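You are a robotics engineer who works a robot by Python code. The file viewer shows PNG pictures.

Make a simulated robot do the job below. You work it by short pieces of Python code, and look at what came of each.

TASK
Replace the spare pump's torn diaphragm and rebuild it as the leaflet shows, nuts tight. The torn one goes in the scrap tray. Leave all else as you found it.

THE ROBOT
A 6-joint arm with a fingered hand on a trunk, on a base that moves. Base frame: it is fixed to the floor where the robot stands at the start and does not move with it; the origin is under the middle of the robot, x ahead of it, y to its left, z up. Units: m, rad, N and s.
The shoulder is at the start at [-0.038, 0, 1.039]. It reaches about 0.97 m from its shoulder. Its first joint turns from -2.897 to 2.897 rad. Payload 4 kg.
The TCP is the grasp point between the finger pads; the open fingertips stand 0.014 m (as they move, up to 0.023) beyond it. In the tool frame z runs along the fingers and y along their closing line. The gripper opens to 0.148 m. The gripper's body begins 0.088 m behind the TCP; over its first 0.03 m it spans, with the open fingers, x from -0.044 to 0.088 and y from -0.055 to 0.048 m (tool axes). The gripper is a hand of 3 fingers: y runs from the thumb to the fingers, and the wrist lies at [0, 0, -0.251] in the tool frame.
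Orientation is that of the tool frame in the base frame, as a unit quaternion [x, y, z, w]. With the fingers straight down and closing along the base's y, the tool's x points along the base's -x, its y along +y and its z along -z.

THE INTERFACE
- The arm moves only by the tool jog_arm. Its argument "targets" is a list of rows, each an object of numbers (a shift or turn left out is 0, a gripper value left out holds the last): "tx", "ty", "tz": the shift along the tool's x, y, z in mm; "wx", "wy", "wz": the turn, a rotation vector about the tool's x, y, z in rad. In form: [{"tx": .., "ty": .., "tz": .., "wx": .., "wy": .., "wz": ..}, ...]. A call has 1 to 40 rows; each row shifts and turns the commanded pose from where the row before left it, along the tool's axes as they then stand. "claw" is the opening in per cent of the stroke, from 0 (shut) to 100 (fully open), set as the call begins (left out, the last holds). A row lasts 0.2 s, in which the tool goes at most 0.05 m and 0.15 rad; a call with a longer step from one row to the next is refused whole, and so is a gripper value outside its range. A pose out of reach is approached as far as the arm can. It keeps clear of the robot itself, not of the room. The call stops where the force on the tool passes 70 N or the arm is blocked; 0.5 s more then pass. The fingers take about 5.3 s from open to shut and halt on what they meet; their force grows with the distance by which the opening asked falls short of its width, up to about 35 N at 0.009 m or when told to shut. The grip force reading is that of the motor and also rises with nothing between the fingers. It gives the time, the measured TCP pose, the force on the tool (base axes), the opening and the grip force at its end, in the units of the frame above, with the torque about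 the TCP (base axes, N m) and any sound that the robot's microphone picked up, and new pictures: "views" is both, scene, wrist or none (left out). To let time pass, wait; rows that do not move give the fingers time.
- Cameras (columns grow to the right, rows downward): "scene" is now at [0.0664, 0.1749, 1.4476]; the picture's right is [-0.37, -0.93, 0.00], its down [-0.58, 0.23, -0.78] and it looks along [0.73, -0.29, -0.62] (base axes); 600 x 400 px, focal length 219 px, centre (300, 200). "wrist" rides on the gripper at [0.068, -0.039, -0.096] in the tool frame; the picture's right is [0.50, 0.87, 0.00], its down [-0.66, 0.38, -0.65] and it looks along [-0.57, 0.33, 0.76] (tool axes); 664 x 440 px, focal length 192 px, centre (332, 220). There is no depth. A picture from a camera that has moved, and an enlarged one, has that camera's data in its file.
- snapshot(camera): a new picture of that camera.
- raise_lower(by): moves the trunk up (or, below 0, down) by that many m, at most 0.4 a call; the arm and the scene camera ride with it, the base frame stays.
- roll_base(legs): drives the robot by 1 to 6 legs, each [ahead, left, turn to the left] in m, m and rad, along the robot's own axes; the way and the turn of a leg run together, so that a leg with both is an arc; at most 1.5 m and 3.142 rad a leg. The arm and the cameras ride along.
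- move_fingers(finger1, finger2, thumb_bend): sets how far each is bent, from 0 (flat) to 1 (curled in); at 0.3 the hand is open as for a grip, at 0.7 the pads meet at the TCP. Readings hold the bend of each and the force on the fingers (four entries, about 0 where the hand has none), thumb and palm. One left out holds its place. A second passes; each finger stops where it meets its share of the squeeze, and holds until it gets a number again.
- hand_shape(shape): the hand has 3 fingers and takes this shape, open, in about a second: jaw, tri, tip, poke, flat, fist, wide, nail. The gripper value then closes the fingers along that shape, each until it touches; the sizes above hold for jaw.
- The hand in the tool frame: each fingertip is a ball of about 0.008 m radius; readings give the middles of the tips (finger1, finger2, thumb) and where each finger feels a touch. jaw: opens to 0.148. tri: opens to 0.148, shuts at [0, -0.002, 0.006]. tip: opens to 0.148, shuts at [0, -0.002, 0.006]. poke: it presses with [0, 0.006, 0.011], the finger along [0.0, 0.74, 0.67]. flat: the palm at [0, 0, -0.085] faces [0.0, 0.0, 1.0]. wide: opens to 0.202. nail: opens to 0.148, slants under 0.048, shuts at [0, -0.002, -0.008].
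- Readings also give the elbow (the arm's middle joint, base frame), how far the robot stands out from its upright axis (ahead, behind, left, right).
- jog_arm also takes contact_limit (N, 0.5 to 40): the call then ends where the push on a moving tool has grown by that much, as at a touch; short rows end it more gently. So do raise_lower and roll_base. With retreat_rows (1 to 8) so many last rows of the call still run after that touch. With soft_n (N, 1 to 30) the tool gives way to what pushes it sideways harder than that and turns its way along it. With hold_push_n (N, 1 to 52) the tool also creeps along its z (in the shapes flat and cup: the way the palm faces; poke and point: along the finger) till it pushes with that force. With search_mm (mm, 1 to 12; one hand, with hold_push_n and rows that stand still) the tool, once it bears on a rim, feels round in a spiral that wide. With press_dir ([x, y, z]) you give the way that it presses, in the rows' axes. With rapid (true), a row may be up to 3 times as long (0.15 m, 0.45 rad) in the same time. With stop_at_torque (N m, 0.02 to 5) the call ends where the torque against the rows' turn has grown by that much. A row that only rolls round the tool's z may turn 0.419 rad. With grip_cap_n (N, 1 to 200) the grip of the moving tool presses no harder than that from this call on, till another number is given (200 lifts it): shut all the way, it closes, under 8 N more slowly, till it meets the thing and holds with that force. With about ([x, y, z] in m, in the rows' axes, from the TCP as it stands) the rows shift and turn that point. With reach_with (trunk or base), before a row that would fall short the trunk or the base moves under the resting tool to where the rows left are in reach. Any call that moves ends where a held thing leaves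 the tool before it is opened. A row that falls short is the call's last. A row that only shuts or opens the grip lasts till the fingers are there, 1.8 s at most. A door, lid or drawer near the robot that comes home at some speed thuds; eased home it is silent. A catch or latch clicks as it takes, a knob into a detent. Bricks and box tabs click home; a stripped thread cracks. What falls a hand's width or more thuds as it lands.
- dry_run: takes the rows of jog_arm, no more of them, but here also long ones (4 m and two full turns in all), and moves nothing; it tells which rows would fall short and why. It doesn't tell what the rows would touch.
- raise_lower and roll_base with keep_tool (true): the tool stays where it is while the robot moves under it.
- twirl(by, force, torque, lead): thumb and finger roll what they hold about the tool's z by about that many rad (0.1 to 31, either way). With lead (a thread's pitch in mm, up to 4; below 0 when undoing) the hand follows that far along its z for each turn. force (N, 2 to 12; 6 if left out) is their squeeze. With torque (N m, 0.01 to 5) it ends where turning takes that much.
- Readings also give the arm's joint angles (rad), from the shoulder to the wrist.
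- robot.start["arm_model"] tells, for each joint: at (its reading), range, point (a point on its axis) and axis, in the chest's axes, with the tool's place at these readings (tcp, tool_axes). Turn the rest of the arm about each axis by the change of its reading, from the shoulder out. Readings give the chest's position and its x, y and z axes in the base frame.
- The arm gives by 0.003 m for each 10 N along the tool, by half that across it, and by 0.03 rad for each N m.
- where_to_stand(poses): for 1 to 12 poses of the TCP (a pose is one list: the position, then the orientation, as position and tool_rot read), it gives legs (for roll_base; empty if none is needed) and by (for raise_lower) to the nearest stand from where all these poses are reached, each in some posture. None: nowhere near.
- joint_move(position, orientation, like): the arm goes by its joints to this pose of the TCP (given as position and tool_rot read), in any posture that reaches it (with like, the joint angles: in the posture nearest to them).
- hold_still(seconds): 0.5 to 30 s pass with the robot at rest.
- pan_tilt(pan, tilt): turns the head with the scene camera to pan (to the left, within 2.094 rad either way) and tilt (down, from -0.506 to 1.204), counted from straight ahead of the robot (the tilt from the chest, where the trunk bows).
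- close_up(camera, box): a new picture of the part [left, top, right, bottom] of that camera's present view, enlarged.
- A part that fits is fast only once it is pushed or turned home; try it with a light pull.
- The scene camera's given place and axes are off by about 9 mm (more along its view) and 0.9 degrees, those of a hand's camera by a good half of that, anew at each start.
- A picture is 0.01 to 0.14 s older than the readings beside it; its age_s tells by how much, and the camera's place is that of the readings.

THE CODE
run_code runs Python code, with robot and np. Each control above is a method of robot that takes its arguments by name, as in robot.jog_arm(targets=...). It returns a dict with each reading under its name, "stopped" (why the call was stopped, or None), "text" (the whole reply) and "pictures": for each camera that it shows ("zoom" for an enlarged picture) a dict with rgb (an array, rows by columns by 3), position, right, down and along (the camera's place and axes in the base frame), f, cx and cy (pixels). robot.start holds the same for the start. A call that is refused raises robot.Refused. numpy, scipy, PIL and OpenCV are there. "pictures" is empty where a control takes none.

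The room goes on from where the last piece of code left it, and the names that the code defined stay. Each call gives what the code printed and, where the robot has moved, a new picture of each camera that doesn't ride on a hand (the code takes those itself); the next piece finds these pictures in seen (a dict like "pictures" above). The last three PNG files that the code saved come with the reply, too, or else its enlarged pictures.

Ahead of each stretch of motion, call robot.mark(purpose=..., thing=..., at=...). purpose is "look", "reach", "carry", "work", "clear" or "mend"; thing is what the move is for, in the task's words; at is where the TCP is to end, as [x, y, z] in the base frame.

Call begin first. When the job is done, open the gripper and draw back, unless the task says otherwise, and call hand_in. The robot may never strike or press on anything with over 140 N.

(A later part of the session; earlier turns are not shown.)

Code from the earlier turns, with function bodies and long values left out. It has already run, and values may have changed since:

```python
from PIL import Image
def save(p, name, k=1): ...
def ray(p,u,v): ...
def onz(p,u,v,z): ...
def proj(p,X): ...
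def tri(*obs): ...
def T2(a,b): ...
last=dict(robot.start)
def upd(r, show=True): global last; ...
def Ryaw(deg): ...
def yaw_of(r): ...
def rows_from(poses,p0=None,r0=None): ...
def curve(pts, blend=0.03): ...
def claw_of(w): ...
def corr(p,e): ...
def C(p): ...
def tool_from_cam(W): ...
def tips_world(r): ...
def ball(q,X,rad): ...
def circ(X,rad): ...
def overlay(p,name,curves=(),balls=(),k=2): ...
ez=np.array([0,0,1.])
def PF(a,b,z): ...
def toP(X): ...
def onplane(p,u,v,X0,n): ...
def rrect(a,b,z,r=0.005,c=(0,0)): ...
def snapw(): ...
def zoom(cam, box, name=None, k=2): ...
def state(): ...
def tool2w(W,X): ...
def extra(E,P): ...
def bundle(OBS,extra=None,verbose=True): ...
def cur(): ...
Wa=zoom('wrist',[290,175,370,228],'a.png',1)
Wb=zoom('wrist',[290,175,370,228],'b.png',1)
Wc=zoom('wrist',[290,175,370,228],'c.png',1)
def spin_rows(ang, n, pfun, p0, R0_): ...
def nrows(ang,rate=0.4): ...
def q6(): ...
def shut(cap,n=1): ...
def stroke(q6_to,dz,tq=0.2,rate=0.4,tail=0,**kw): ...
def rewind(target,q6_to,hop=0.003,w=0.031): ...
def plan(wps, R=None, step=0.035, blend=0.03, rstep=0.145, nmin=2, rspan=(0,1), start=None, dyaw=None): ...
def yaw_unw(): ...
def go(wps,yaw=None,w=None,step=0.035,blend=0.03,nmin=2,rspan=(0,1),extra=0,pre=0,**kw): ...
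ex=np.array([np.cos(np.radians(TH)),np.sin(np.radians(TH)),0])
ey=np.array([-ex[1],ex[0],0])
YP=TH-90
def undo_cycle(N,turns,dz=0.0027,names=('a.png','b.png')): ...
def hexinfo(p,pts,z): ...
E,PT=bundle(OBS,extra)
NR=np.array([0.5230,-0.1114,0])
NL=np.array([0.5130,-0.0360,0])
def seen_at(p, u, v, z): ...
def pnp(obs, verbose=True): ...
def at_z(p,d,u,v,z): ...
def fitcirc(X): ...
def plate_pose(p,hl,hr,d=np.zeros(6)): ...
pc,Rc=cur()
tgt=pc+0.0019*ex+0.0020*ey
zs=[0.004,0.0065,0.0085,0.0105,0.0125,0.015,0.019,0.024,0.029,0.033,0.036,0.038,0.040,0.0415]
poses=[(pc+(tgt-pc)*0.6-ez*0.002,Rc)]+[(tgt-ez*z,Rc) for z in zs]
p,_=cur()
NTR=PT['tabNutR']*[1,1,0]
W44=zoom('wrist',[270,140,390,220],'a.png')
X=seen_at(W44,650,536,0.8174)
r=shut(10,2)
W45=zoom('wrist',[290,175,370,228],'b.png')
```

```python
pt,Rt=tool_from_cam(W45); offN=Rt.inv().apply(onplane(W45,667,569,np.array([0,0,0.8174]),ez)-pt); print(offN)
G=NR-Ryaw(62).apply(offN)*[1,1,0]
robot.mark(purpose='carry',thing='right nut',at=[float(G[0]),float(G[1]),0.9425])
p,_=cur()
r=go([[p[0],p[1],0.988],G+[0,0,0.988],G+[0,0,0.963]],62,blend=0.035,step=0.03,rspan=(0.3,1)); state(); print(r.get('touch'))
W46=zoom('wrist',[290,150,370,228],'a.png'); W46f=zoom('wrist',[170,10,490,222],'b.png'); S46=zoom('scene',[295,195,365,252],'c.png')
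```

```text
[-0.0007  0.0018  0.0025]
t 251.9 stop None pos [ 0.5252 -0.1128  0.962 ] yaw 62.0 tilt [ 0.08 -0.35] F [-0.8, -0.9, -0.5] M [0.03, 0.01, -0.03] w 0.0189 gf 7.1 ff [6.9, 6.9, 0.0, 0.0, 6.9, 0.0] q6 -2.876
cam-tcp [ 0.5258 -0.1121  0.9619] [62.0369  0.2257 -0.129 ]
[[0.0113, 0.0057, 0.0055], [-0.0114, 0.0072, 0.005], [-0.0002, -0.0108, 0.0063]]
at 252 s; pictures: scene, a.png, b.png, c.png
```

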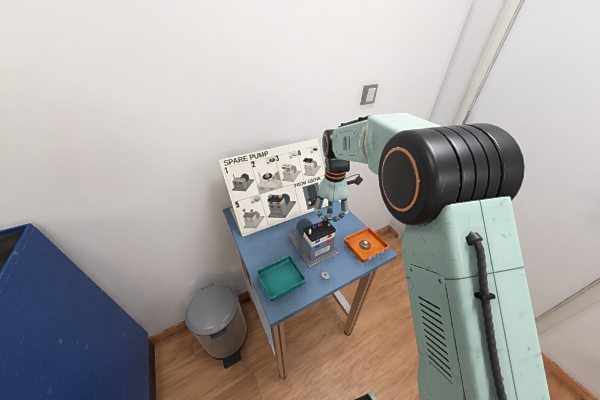

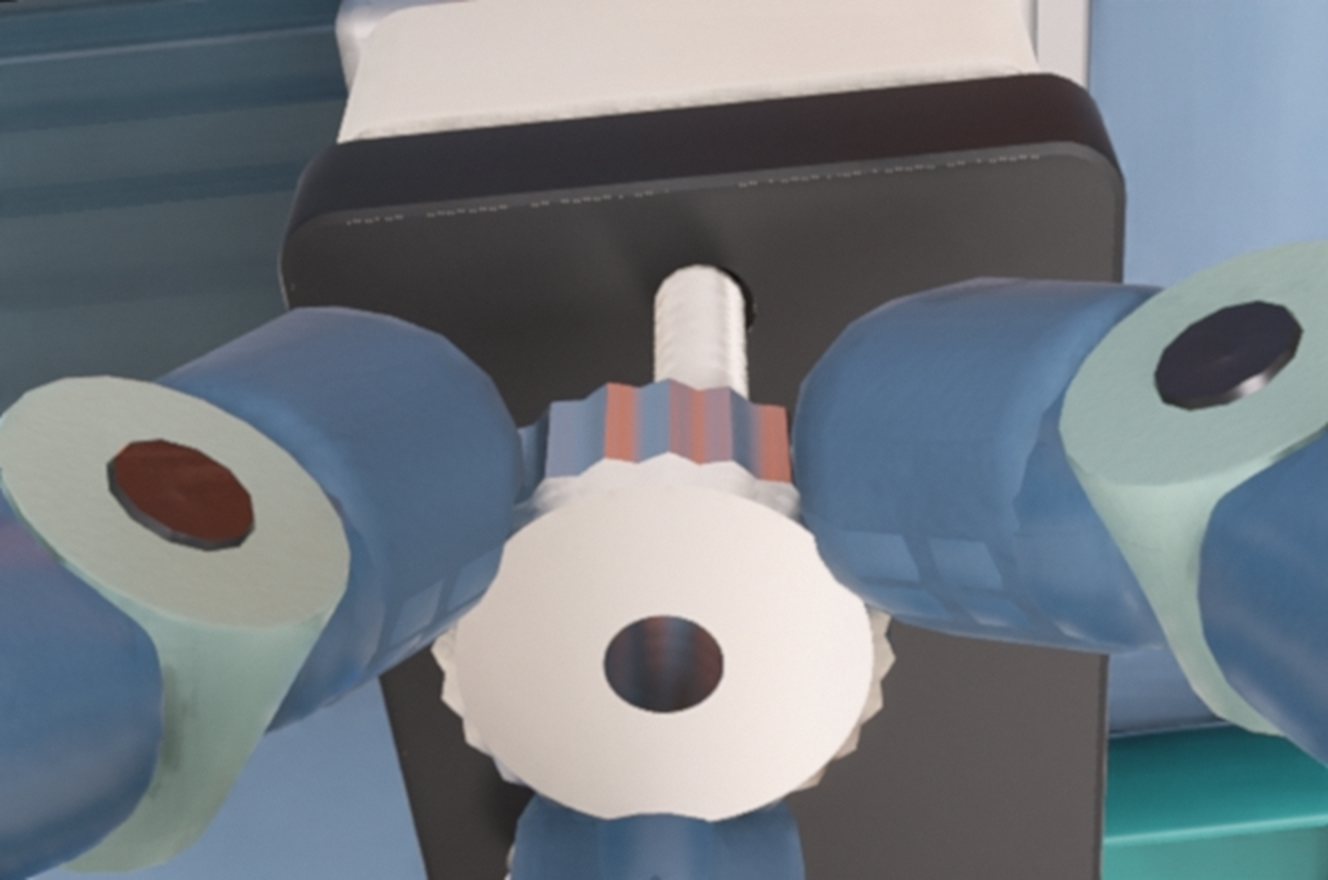

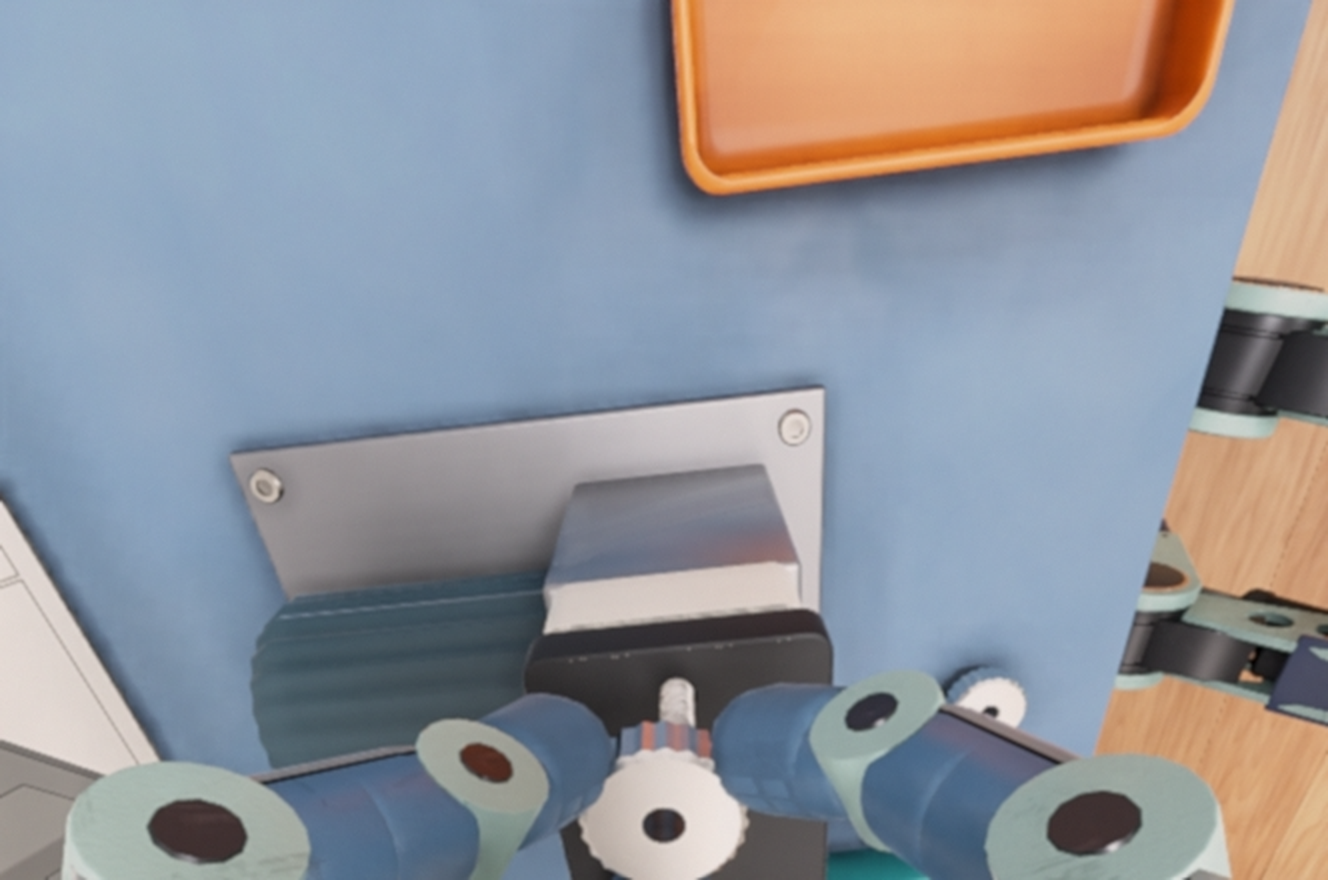

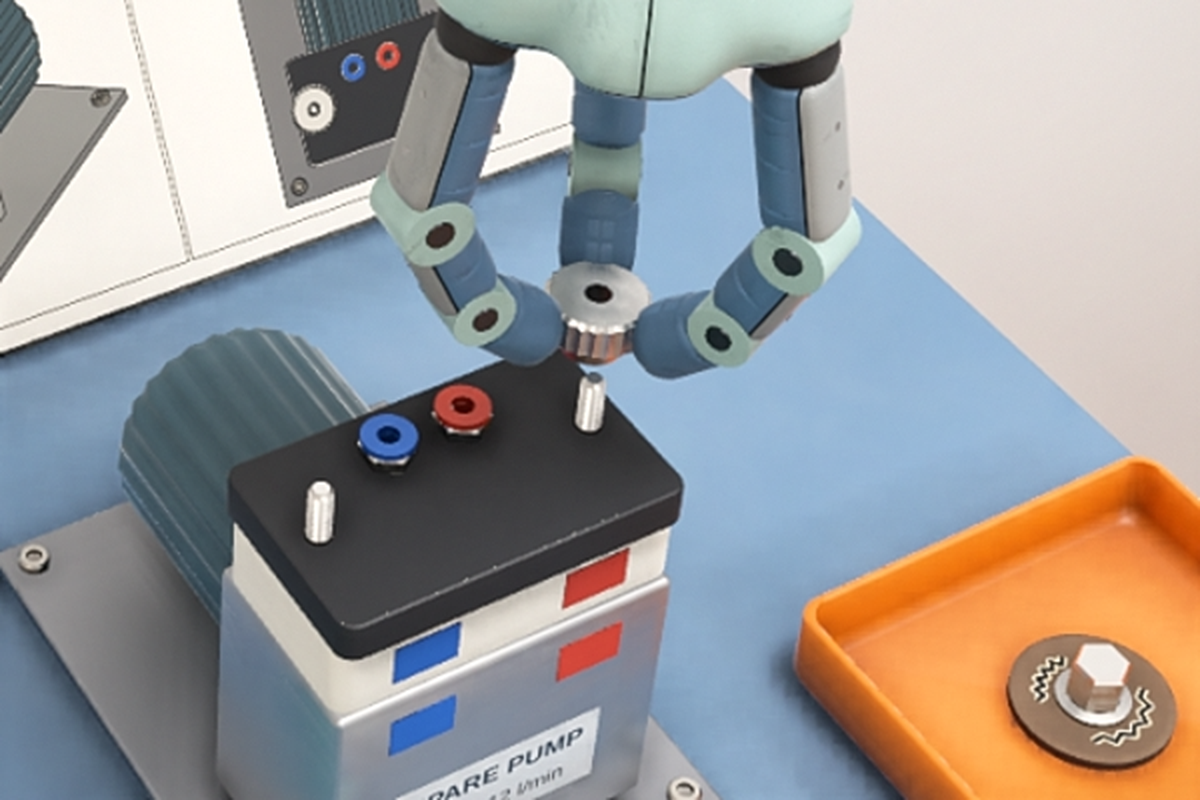

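```python
PT['baseR']=NR+ez*0.9205; PT['baseL']=NL+ez*0.9205
d,p,R=pnp([(W46f,795,428,'scFR'),(W46f,824,387,'cFR'),(W46f,264,487,'scBR'),(W46f,230,454,'cBR'),(W46f,991,713,'tabNutL'),(W46,699,305,'baseR')])
q=corr(W46,E['w']+d)
X,e=tri((q,664/2,665/2),(C(S46),598/2,293/2)); print(X,X-NR,e, proj(C(S46),PT['studR'])*2)
S46b=zoom('scene',[318,210,342,228])
def nutcurves(X): return [circ(X,0.0118),circ(X,0.0034),circ(X-ez*0.0012,0.013),circ(X-ez*0.0088,0.013),circ(X-ez*0.016,0.007)]
overlay(S46b,'b.png',nutcurves(X)); Wq=corr(W46,d); overlay(Wq,'a.png',nutcurves(X)+[circ(PT['baseR'],0.003)])
```

```text
pnp d [-0.2802  0.2046  0.8599 -0.1164  0.9575  0.2093] res [ 0.5 -0.7  0.3 -0.1  0.4  0.4 -0.2  0.2 -0.7  0.3 -0.1 -0. ] tool [ 0.5265 -0.1107  0.9613] [62.0949  0.1949  0.0238]
[ 0.5255 -0.1111  0.961 ] [0.0025 0.0003 0.961 ] [7.363728082817316e-05, 7.363728082829972e-05] [593.9795 377.1095]
at 252 s; pictures: b.png, a.png
```

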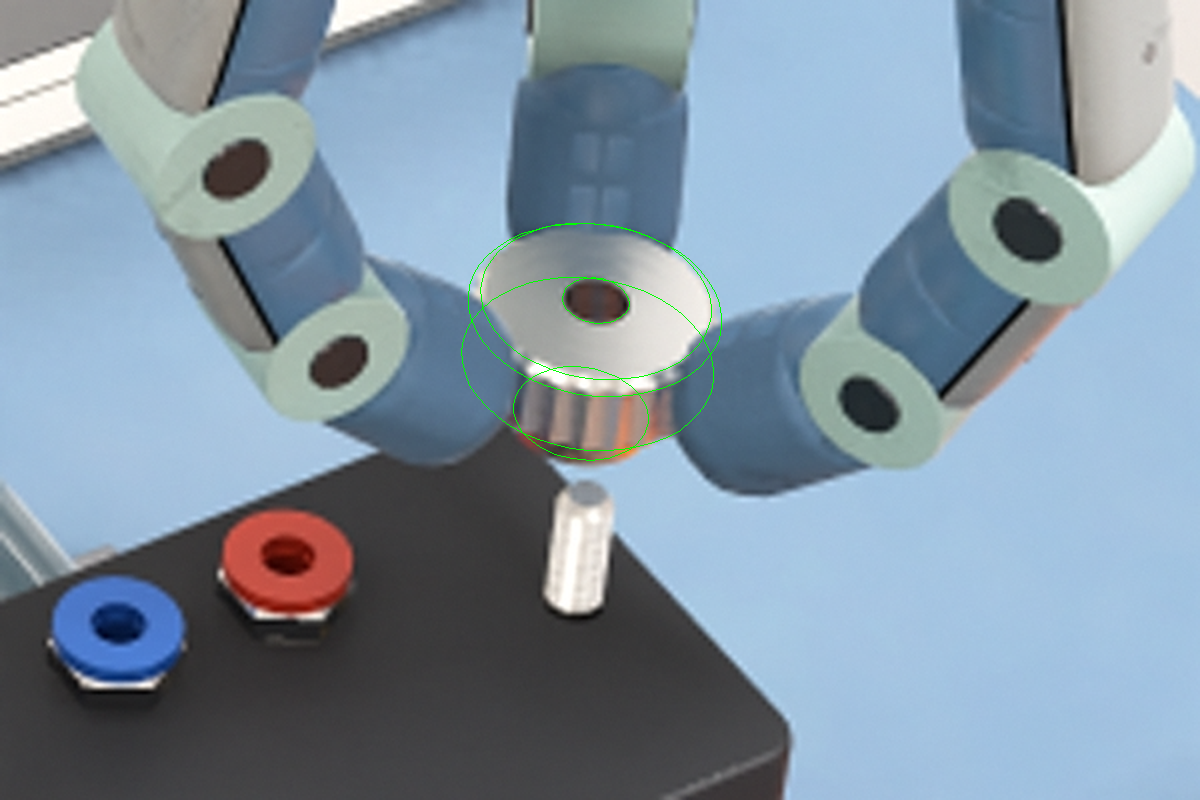

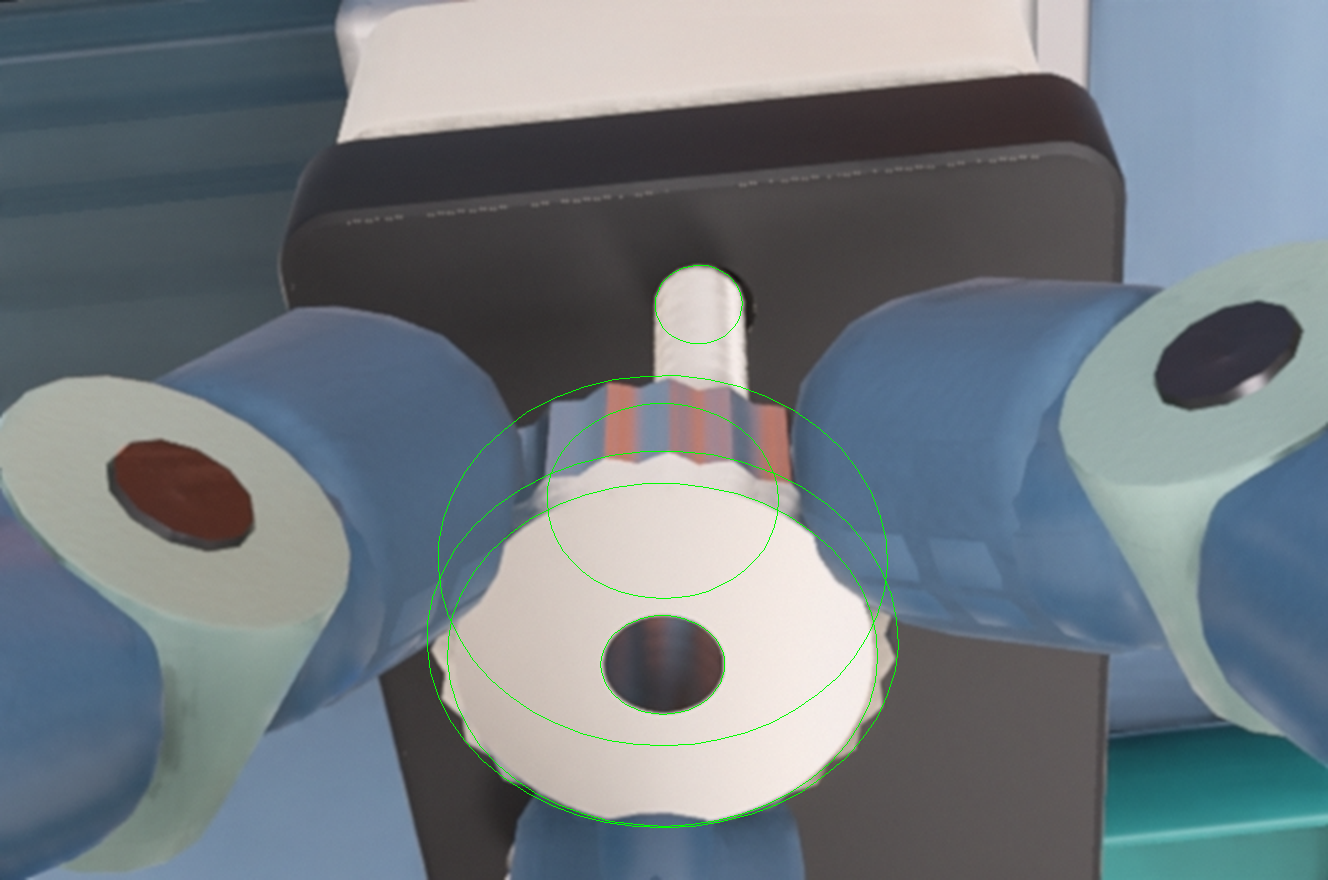

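```python
pc,Rc=cur(); tgt=pc-np.array([0.0024,0.0004,0])
zs=[0.004,0.0065,0.0085,0.0105,0.0125,0.015,0.0175,0.0195,0.021,0.0225,0.024]
poses=[(pc+(tgt-pc)*0.6-ez*0.002,Rc)]+[(tgt-ez*z,Rc) for z in zs]
r=upd(robot.jog_arm(targets=rows_from(poses,pc,Rc),contact_limit=4)); state(); print(r.get('touch'),r.get('sound'))
W47=zoom('wrist',[290,175,370,228],'a.png',1); S47=zoom('scene',[315,210,345,232],'b.png',1)
```

```text
t 255.0 stop stopped in row 12: the force on the tool changed by as much as was asked; the commanded pose now lies on the row's line, as far along as the tool got pos [ 0.5229 -0.1121  0.9401] yaw 62.0 tilt [ 0.08 -0.35] F [0.0, 1.2, 1.4] M [0.0, -0.02, 0.02] w 0.0199 gf 8.0 ff [8.2, 7.9, 0.0, 0.1, 8.0, 0.0] q6 -2.878
cam-tcp [ 0.5231 -0.1116  0.9404] [61.9851  0.229  -0.146 ]
[[0.0105, 0.0048, 0.0063], [-0.0111, 0.0072, 0.005], [-0.0008, -0.0112, 0.0062]] None
at 255 s; pictures: scene, a.png, b.png
```

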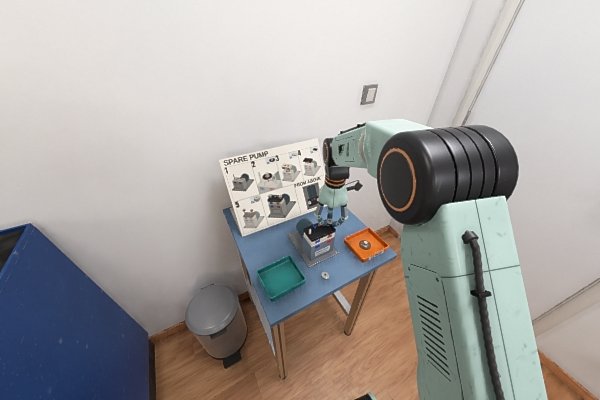

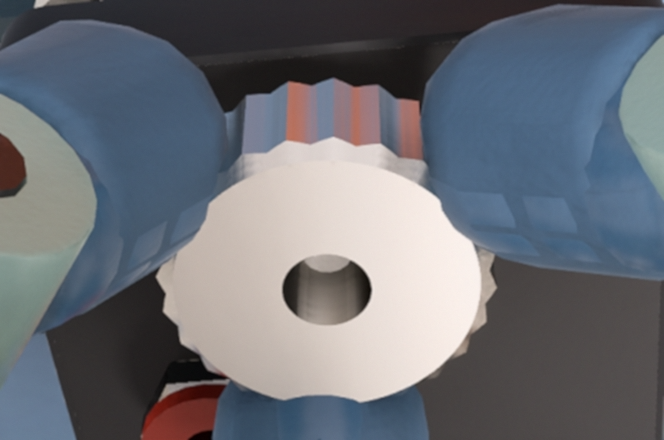

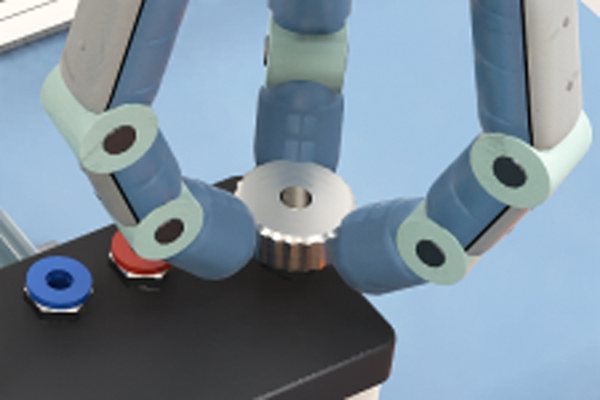

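```python
robot.mark(purpose='work',thing='right nut',at=[float(NR[0]),float(NR[1]),0.939])
r=stroke(2.92,-0.0013,tq=0.2,tail=2); state()
W48=zoom('wrist',[290,175,370,228],'a.png',1); S48=zoom('scene',[315,210,345,232],'b.png',1)
```

```text
t 258.7 stop None pos [ 0.5226 -0.1128  0.9392] yaw 89.5 tilt [0.   0.16] F [2.7, 2.5, 0.0] M [0.01, -0.03, 0.05] w 0.0195 gf 10.2 ff [8.5, 9.2, 0.0, 0.0, 11.0, 0.0] q6 2.916
   mean F [2.66, 1.84, 0.83] touch [[0.0107, 0.0046, 0.0061], [-0.0111, 0.0059, 0.0048], [-0.0001, -0.0118, 0.0061]] sound None
cam-tcp [ 0.5225 -0.1131  0.9397] [89.4813 -0.2063 -0.0332]
at 259 s; pictures: scene, a.png, b.png
```

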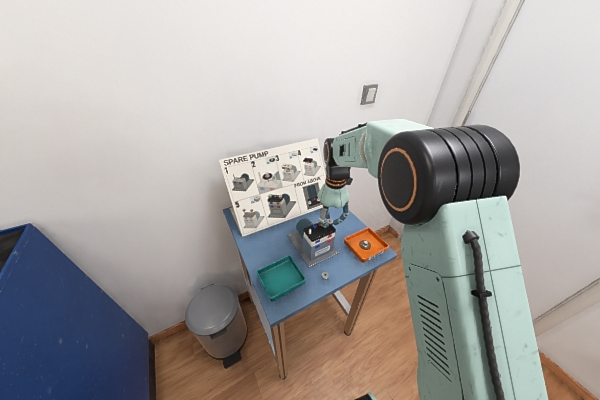

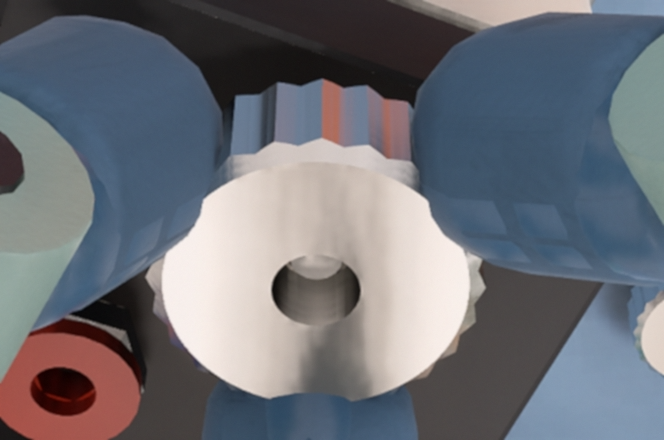

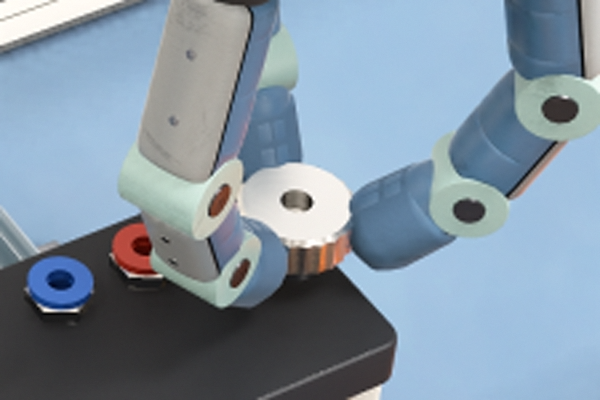

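```python
def aim(N,z,gain=0.6):
    p,_=cur(); F=np.array(last.get('mean force') or last['force'])
    t=p+gain*(N-p)+0.00015*F; t[2]=z
    return t
def run_down(N,rem,name):
    r=rewind(aim(N,0.9388+0.001*rem),-2.92,hop=max(0.001,0.0045-0.001*rem))
    r=shut(12)
    assert r['grip_force']>4 and abs(r['grip_width']-0.021)<0.004 and np.linalg.norm(r['force'])<8
    r=stroke(2.92,-0.0009,tq=0.2,tail=2); state()
    zoom('wrist',[290,175,370,228],name,1)
    return rem-5.84/2/np.pi
remR=3.07
for name in ('a.png','b.png','c.png'):
    remR=run_down(NR,remR,name); print('rem',remR)
    if last['stopped']: break
```

```text
t 263.1 stop None pos [ 0.5231 -0.112   0.9411] yaw 64.3 tilt [-0.35 -0.09] F [1.0, 0.4, 0.0] M [0.01, -0.02, 0.0] w 0.0315 gf 0.2 ff [0.1, 0.0, 0.1, 0.0, 0.0, 0.0] q6 -2.918
t 264.1 stop None pos [ 0.5229 -0.1122  0.9409] yaw 64.1 tilt [-0.19 -0.12] F [-0.5, 0.0, -0.4] M [0.0, 0.03, -0.04] w 0.0211 gf 8.6 ff [5.9, 4.9, 0.0, 0.0, 5.4, 0.1] q6 -2.915
t 268.0 stop None pos [ 0.5238 -0.1121  0.9405] yaw 89.7 tilt [-0.24  0.24] F [-0.1, -1.2, 1.3] M [-0.04, -0.03, 0.03] w 0.0212 gf 8.2 ff [8.3, 7.0, 0.0, 0.0, 7.9, 0.0] q6 2.916
   mean F [-0.21, -0.5, 0.8] touch [[0.0109, 0.006, 0.0065], [-0.0111, 0.006, 0.005], [-0.0001, -0.0106, 0.0048]] sound None
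cam-tcp [ 0.5242 -0.1118  0.9402] [89.7211 -0.2468  0.301 ]
rem 2.140535132343331
t 272.4 stop None pos [ 0.5235 -0.1112  0.9416] yaw 64.4 tilt [-0.16  0.04] F [-0.1, -0.3, -0.1] M [-0.02, 0.01, -0.04] w 0.0312 gf 0.1 ff [0.1, 0.1, 0.0, 0.1, 0.1, 0.1] q6 -2.92
t 273.7 stop None pos [ 0.5232 -0.1111  0.9412] yaw 64.0 tilt [-0.16  0.04] F [-0.7, 0.8, 0.2] M [-0.04, -0.02, -0.02] w 0.0214 gf 9.2 ff [7.8, 7.8, 0.0, 0.1, 6.7, 0.0] q6 -2.915
t 277.5 stop None pos [ 0.5233 -0.1112  0.939 ] yaw 89.5 tilt [-0.41 -0.08] F [-1.9, 2.1, -0.2] M [0.01, 0.06, 0.04] w 0.0222 gf 11.9 ff [11.1, 10.9, 0.0, 0.0, 8.5, 0.0] q6 2.925
   mean F [-2.62, 1.21, 0.17] touch [[0.0116, 0.006, 0.0055], [-0.0101, 0.0055, 0.006], [0.0004, -0.0112, 0.0053]] sound None
cam-tcp [ 0.5232 -0.1117  0.9392] [89.5084  0.0411  0.3614]
rem 1.211070264686662
t 282.0 stop None pos [ 0.5222 -0.112   0.9412] yaw 65.2 tilt [-0.19 -0.12] F [-0.4, 0.2, 0.0] M [-0.04, 0.05, -0.02] w 0.0311 gf 0.3 ff [0.0, 0.0, 0.1, 0.1, 0.1, 0.1] q6 -2.936
t 283.2 stop None pos [ 0.5212 -0.1103  0.9409] yaw 65.0 tilt [-0.1  -0.06] F [0.3, -0.2, 0.5] M [-0.02, -0.02, -0.02] w 0.0212 gf 12.4 ff [9.8, 10.0, 0.0, 0.1, 9.9, 0.1] q6 -2.93
t 287.1 stop None pos [ 0.522  -0.1118  0.9393] yaw 89.8 tilt [-0.08  0.41] F [-0.5, -0.3, 0.4] M [0.0, 0.06, 0.03] w 0.0219 gf 12.3 ff [10.4, 10.4, 0.0, 0.0, 9.8, 0.1] q6 2.913
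   mean F [-0.95, 0.0, -0.05] touch [[0.0105, 0.0058, 0.0048], [-0.0102, 0.0062, 0.0062], [-0.001, -0.012, 0.0047]] sound None
cam-tcp [ 0.5227 -0.1112  0.9389] [89.8308 -0.3092  0.1553]
rem 0.2816053970299932
at 287 s; pictures: scene, a.png, b.png, c.png
```

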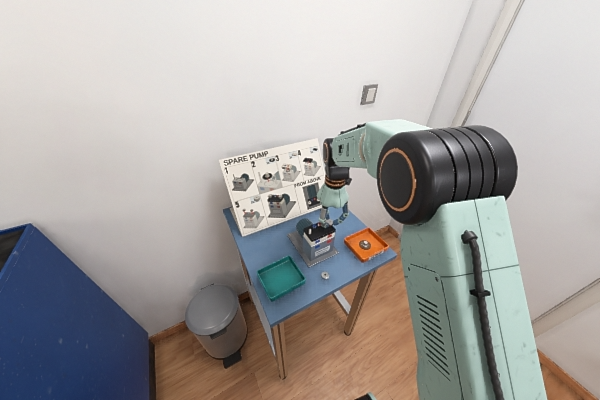

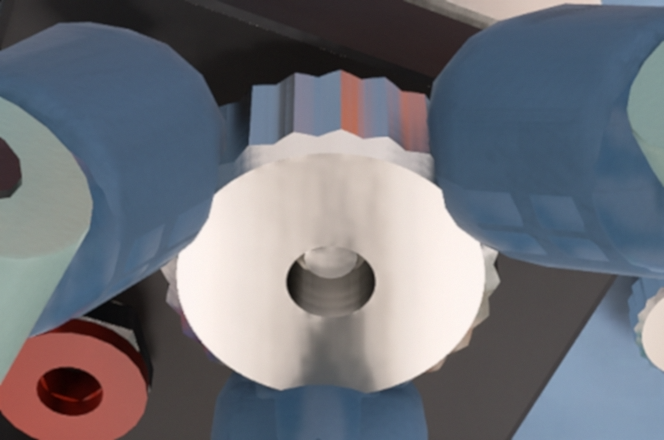

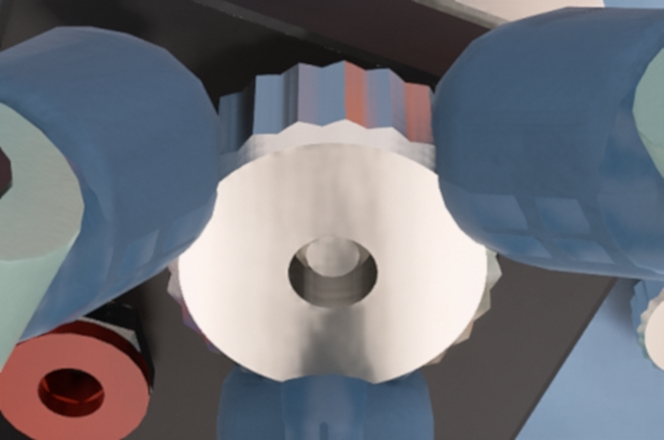

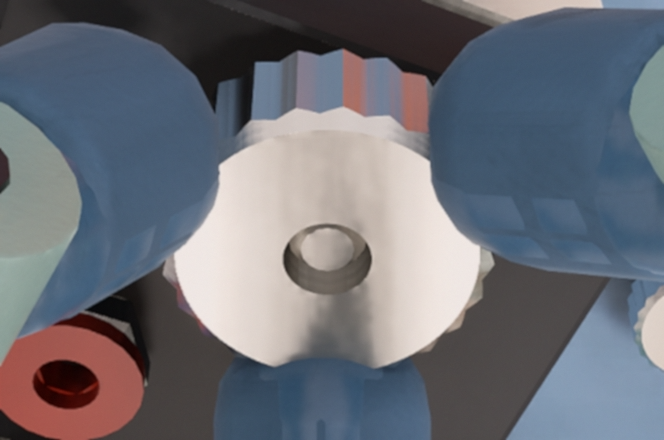

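```python
r=rewind(aim(NR,0.9388),-1.85,hop=0.004)
r=shut(14); state()
zoom('wrist',[290,175,370,228],'a.png',1)
assert r['grip_force']>4 and abs(r['grip_width']-0.021)<0.004 and np.linalg.norm(r['force'])<8
qa=q6()
r=upd(robot.jog_arm(targets=[dict(wz=0.14,tz=0.02)]*28,stop_at_torque=0.15)); print('turned',np.degrees(q6()-qa)); print(r['text'])
zoom('wrist',[290,175,370,228],'b.png',1); zoom('scene',[315,210,345,232],'c.png',1);
```

```text
t 291.0 stop None pos [ 0.5234 -0.1116  0.939 ] yaw 2.7 tilt [-0.11 -0.12] F [-0.4, 0.6, -0.4] M [0.02, -0.01, -0.02] w 0.031 gf 0.1 ff [0.1, 0.1, 0.1, 0.1, 0.1, 0.0] q6 -1.845
t 292.3 stop None pos [ 0.5234 -0.1115  0.9387] yaw 2.8 tilt [-0.22 -0.23] F [0.6, -0.7, -0.3] M [0.01, 0.04, 0.01] w 0.0214 gf 9.7 ff [8.6, 8.6, 0.1, 0.1, 9.5, 0.0] q6 -1.84
cam-tcp [ 0.5241 -0.1108  0.9384] [ 2.7125  0.2319 -0.1969]
t 298.9 stop stopped in row 28: the torque grew by the amount asked; the commanded pose is now the measured one pos [ 0.5213 -0.1109  0.9383] yaw 140.6 tilt [-0.58  0.09] F [-0.9, 1.0, 0.4] M [-0.01, -0.01, 0.15] w 0.0211 gf 14.0 ff [12.5, 13.2, 0.0, 0.0, 11.6, 0.0] q6 2.032
turned 221.84925827465474
t: 298.9
position: [0.5213, -0.1109, 0.9383]
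tool_rot: [0.942, -0.337, -0.005, 0.001]
force: [-0.9, 1.0, 0.4]
moment: [-0.01, -0.01, 0.15]
grip_width: 0.0211
grip_force: 14.0
shape: tip
bend: [0.65, 0.65, 0.64]
finger forces: [12.5, 13.2, 0.0, 0.0, 11.6, 0.0]
fingertips: [[0.016, 0.0088, 0.0046], [-0.0131, 0.0104, 0.0061], [0.0002, -0.0172, 0.0055]]
touch: [[0.0113, 0.007, 0.0052], [-0.0087, 0.008, 0.0058], [-0.0004, -0.0124, 0.0045]]
joint angles: [0.209, 0.449, 0.0, 1.438, 0.042, 1.086, 2.032]
elbow: [0.2086, -0.0392, 1.3224]
joints allow a turn about the tool's z of: [0.873, -5.061]
trunk travel left (down, up): [-0.19, 0.127]
robot x, y, heading: [0.0001, -0.0033, 0.001]
stands out: [0.631, 0.311, 0.359, 0.26]
chest position: [-0.0679, -0.001, 1.0441]
chest axes: [[0.9832, 0.0, -0.1825], [0.0, 1.0, 0.0001], [0.1825, -0.0001, 0.9832]]
head pan, tilt: [-0.374, 0.67]
stopped in row 28: the torque grew by the amount asked; the commanded pose is now the measured one
at 299 s; pictures: scene, a.png, b.png, c.png
```

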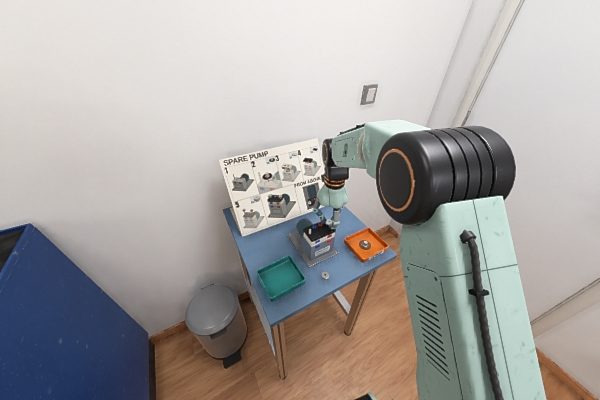

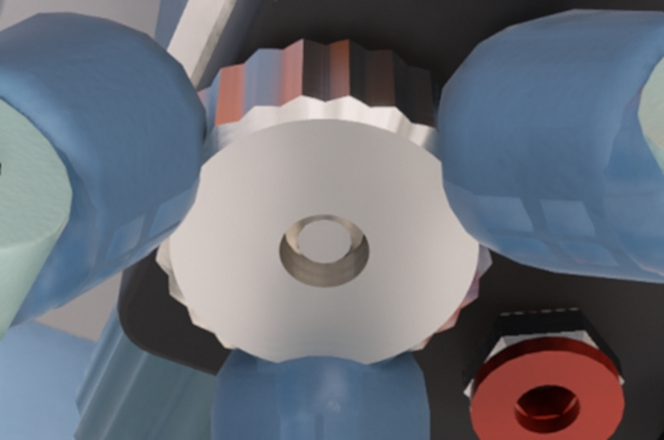

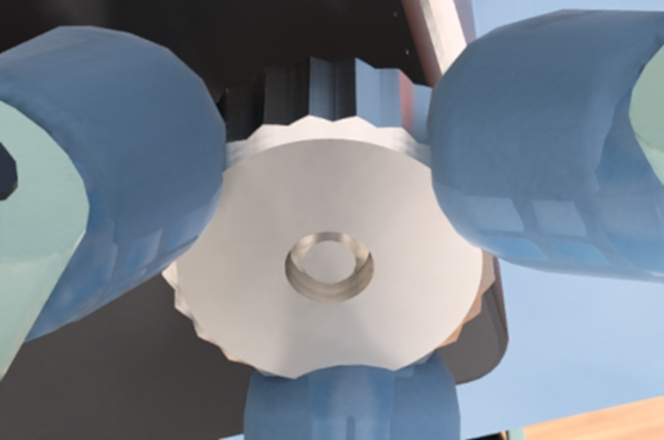

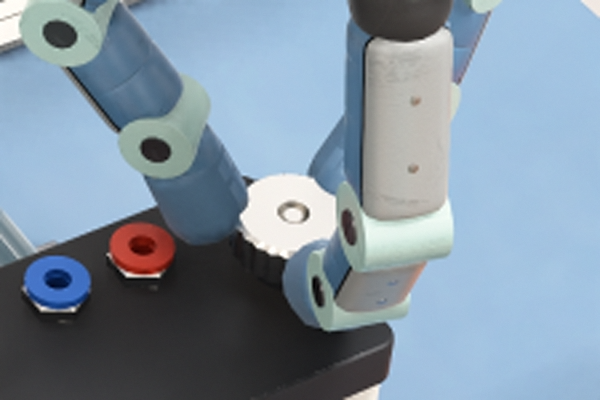

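```python
W49=zoom('wrist',[290,175,370,228])
def crop(p,u,v,h=60,k=5): return Image.fromarray(p['rgb']).crop((u-h,v-h,u+h,v+h)).resize((2*h*k,2*h*k),Image.LANCZOS)
im=Image.new('RGB',(1200,1200))
for i,(p,u,v) in enumerate(((Wa,320,285),(W49,329,267),(Wb,323,278),(Wc,317,281))): im.paste(crop(p,u,v),(600*(i%2),600*(i//2)))
im.save('a.png')
```

```text
at 299 s; pictures: a.png
```

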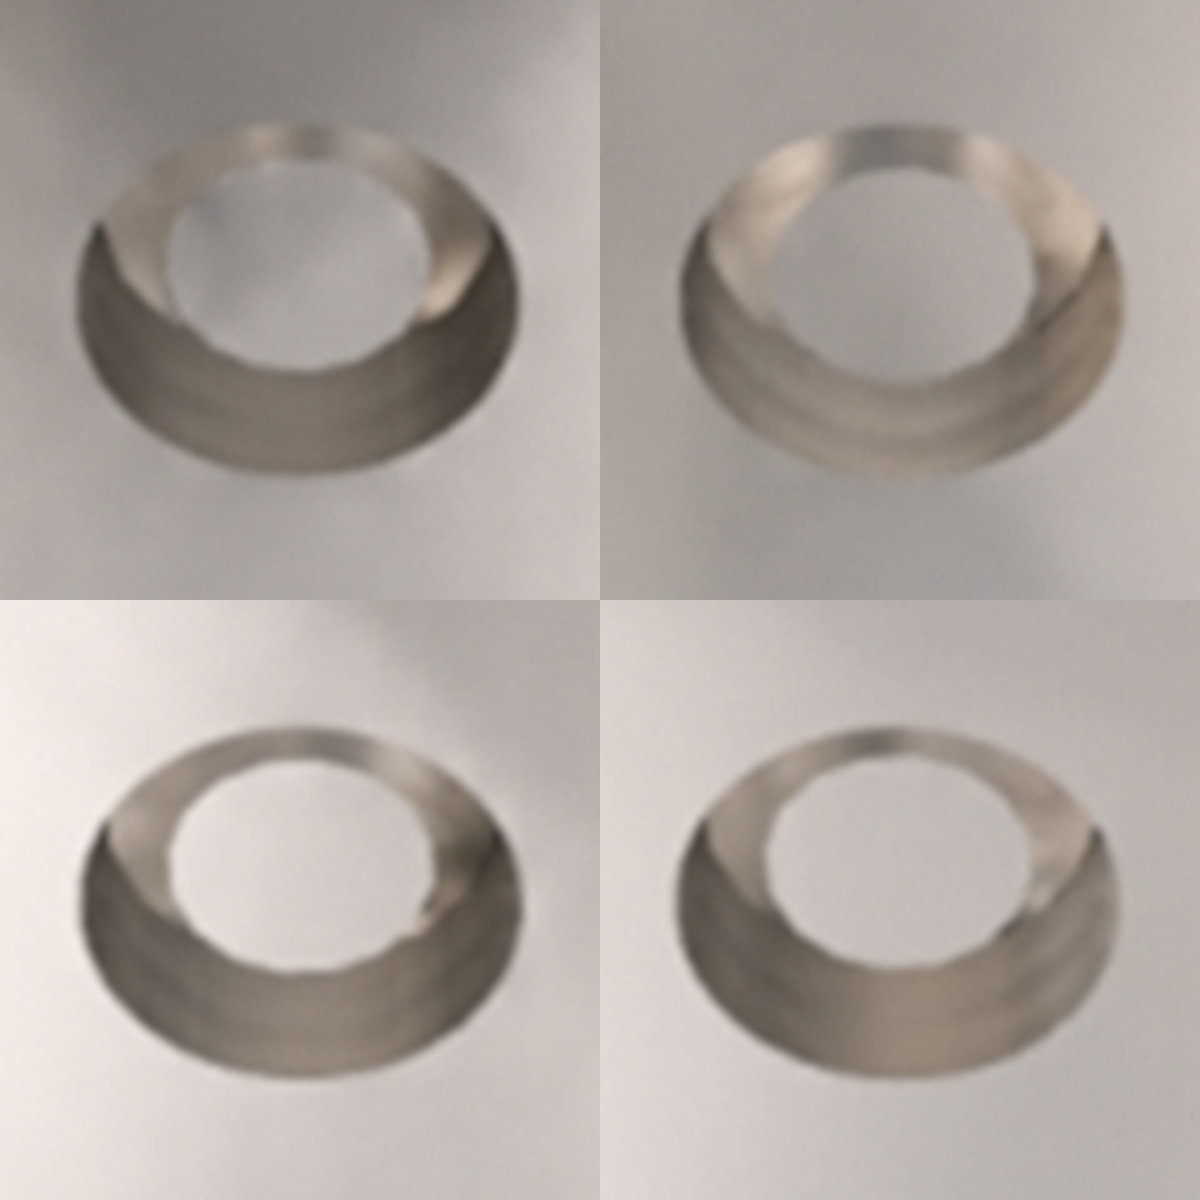

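```python
qa=q6()
r=upd(robot.jog_arm(targets=[dict(wz=0.035)]*3,stop_at_torque=0.1)); print('turned',np.degrees(q6()-qa),r.get('sound'),r['fingertips'])
W50=zoom('wrist',[290,175,370,228],'b.png',2); save(W49,'a.png',2)
```

```text
t 299.8 stop None pos [ 0.5214 -0.111   0.9382] yaw 135.0 tilt [-0.47  0.07] F [-0.2, -0.1, 0.1] M [0.01, -0.01, 0.21] w 0.0212 gf 13.3 ff [12.7, 13.3, 0.0, 0.1, 12.1, 0.1] q6 2.131
turned 5.6722821717951355 None [[0.0147, 0.0095, 0.0049], [-0.0129, 0.0092, 0.0059], [0.0002, -0.0172, 0.0055]]
at 300 s; pictures: scene, b.png, a.png
```

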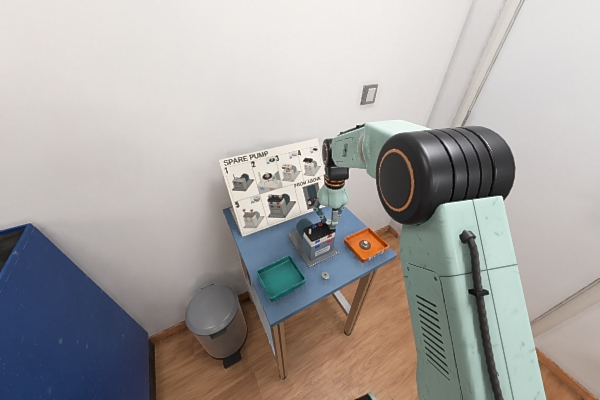

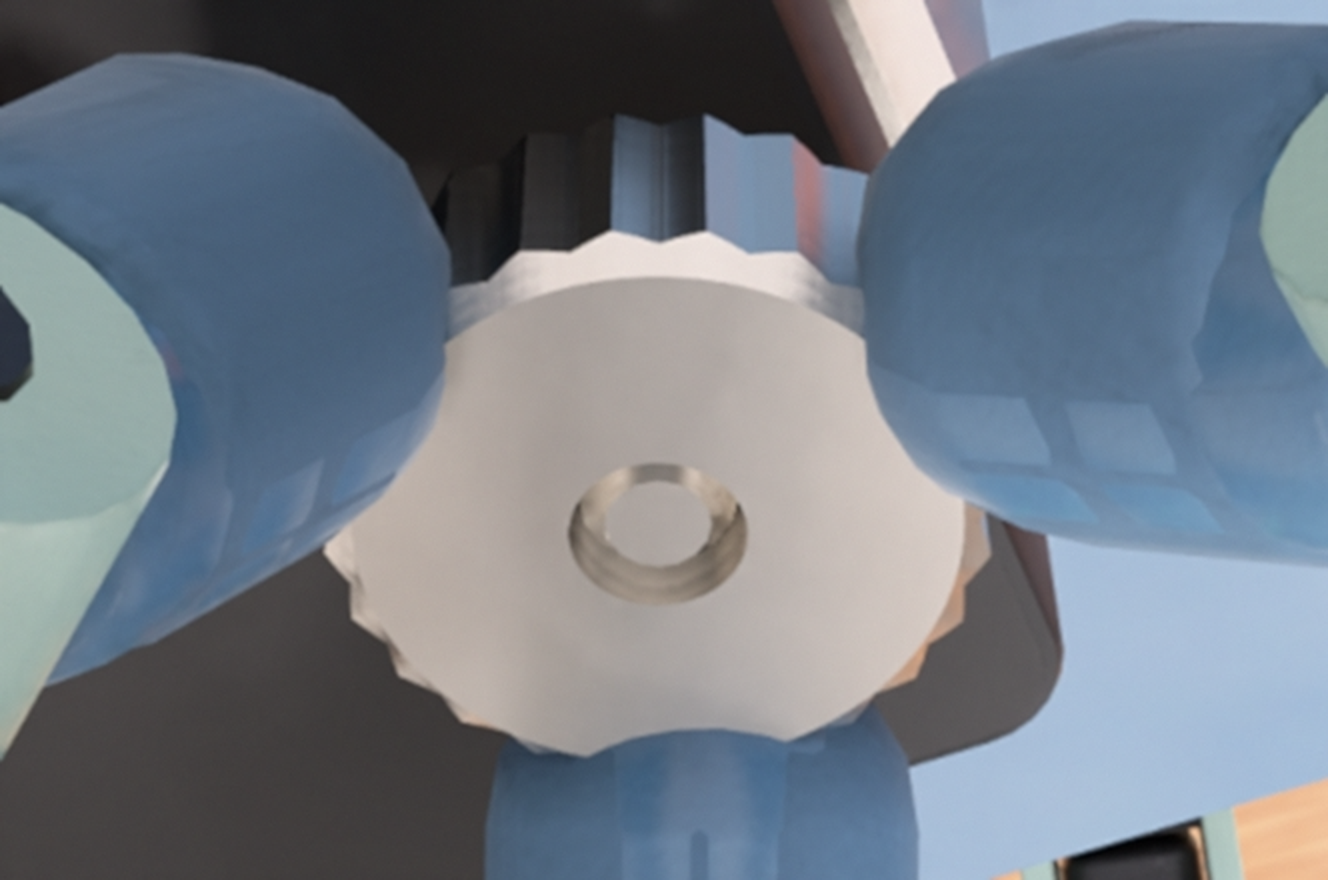

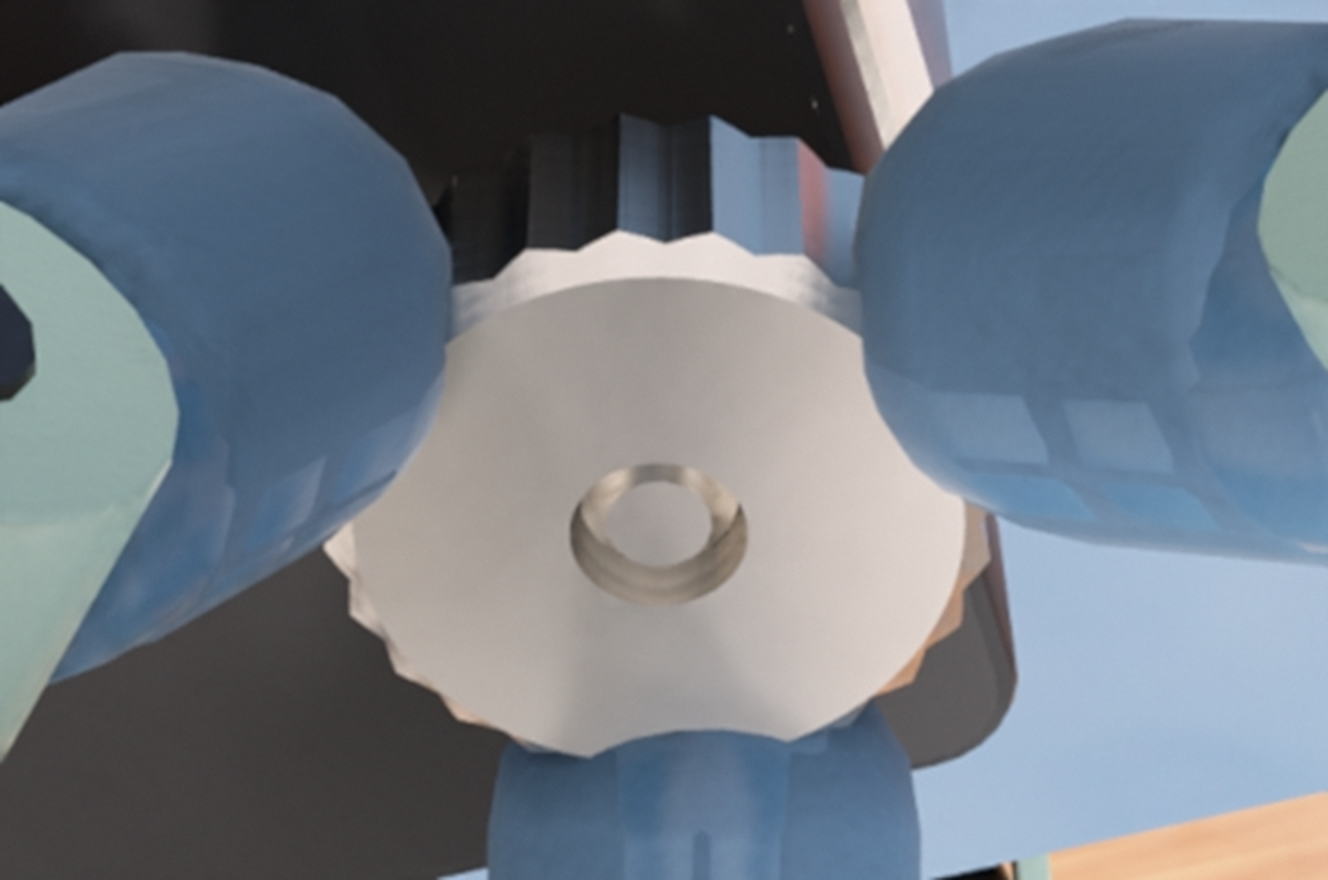

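```python
qa=q6()
r=upd(robot.jog_arm(targets=[dict(wz=0.06)]*10,stop_at_torque=0.09)); print('turned',np.degrees(q6()-qa),r.get('sound'),r['fingertips']); print(r['text'])
W51=zoom('wrist',[290,175,370,228],'b.png',2)
```

```text
t 301.8 stop stopped in row 7: the torque grew by the amount asked; the commanded pose is now the measured one pos [ 0.5215 -0.1109  0.9382] yaw 116.2 tilt [-0.63 -0.15] F [0.2, 0.6, 0.5] M [-0.05, 0.0, 0.28] w 0.0214 gf 13.8 ff [13.0, 13.8, 0.0, 0.0, 12.9, 0.0] q6 2.461
turned 18.90760723931717 None [[0.0158, 0.0083, 0.0047], [-0.0129, 0.0092, 0.0059], [0.0002, -0.0172, 0.0055]]
t: 301.8
position: [0.5215, -0.1109, 0.9382]
tool_rot: [0.849, -0.528, -0.004, 0.004]
force: [0.2, 0.6, 0.5]
moment: [-0.05, 0.0, 0.28]
grip_width: 0.0214
grip_force: 13.8
shape: tip
bend: [0.65, 0.65, 0.64]
finger forces: [13.0, 13.8, 0.0, 0.0, 12.9, 0.0]
fingertips: [[0.0158, 0.0083, 0.0047], [-0.0129, 0.0092, 0.0059], [0.0002, -0.0172, 0.0055]]
touch: [[0.0111, 0.0085, 0.0054], [-0.0099, 0.0068, 0.0057], [0.0001, -0.012, 0.0043]]
joint angles: [0.208, 0.45, 0.0, 1.435, 0.038, 1.087, 2.461]
elbow: [0.2086, -0.0392, 1.3224]
joints allow a turn about the tool's z of: [0.524, -5.411]
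trunk travel left (down, up): [-0.19, 0.127]
robot x, y, heading: [0.0001, -0.0033, 0.001]
stands out: [0.616, 0.311, 0.359, 0.26]
chest position: [-0.0679, -0.0009, 1.0441]
chest axes: [[0.9832, 0.0, -0.1826], [0.0, 1.0, 0.0], [0.1826, 0.0, 0.9832]]
head pan, tilt: [-0.374, 0.67]
stopped in row 7: the torque grew by the amount asked; the commanded pose is now the measured one
at 302 s; pictures: scene, b.png
```

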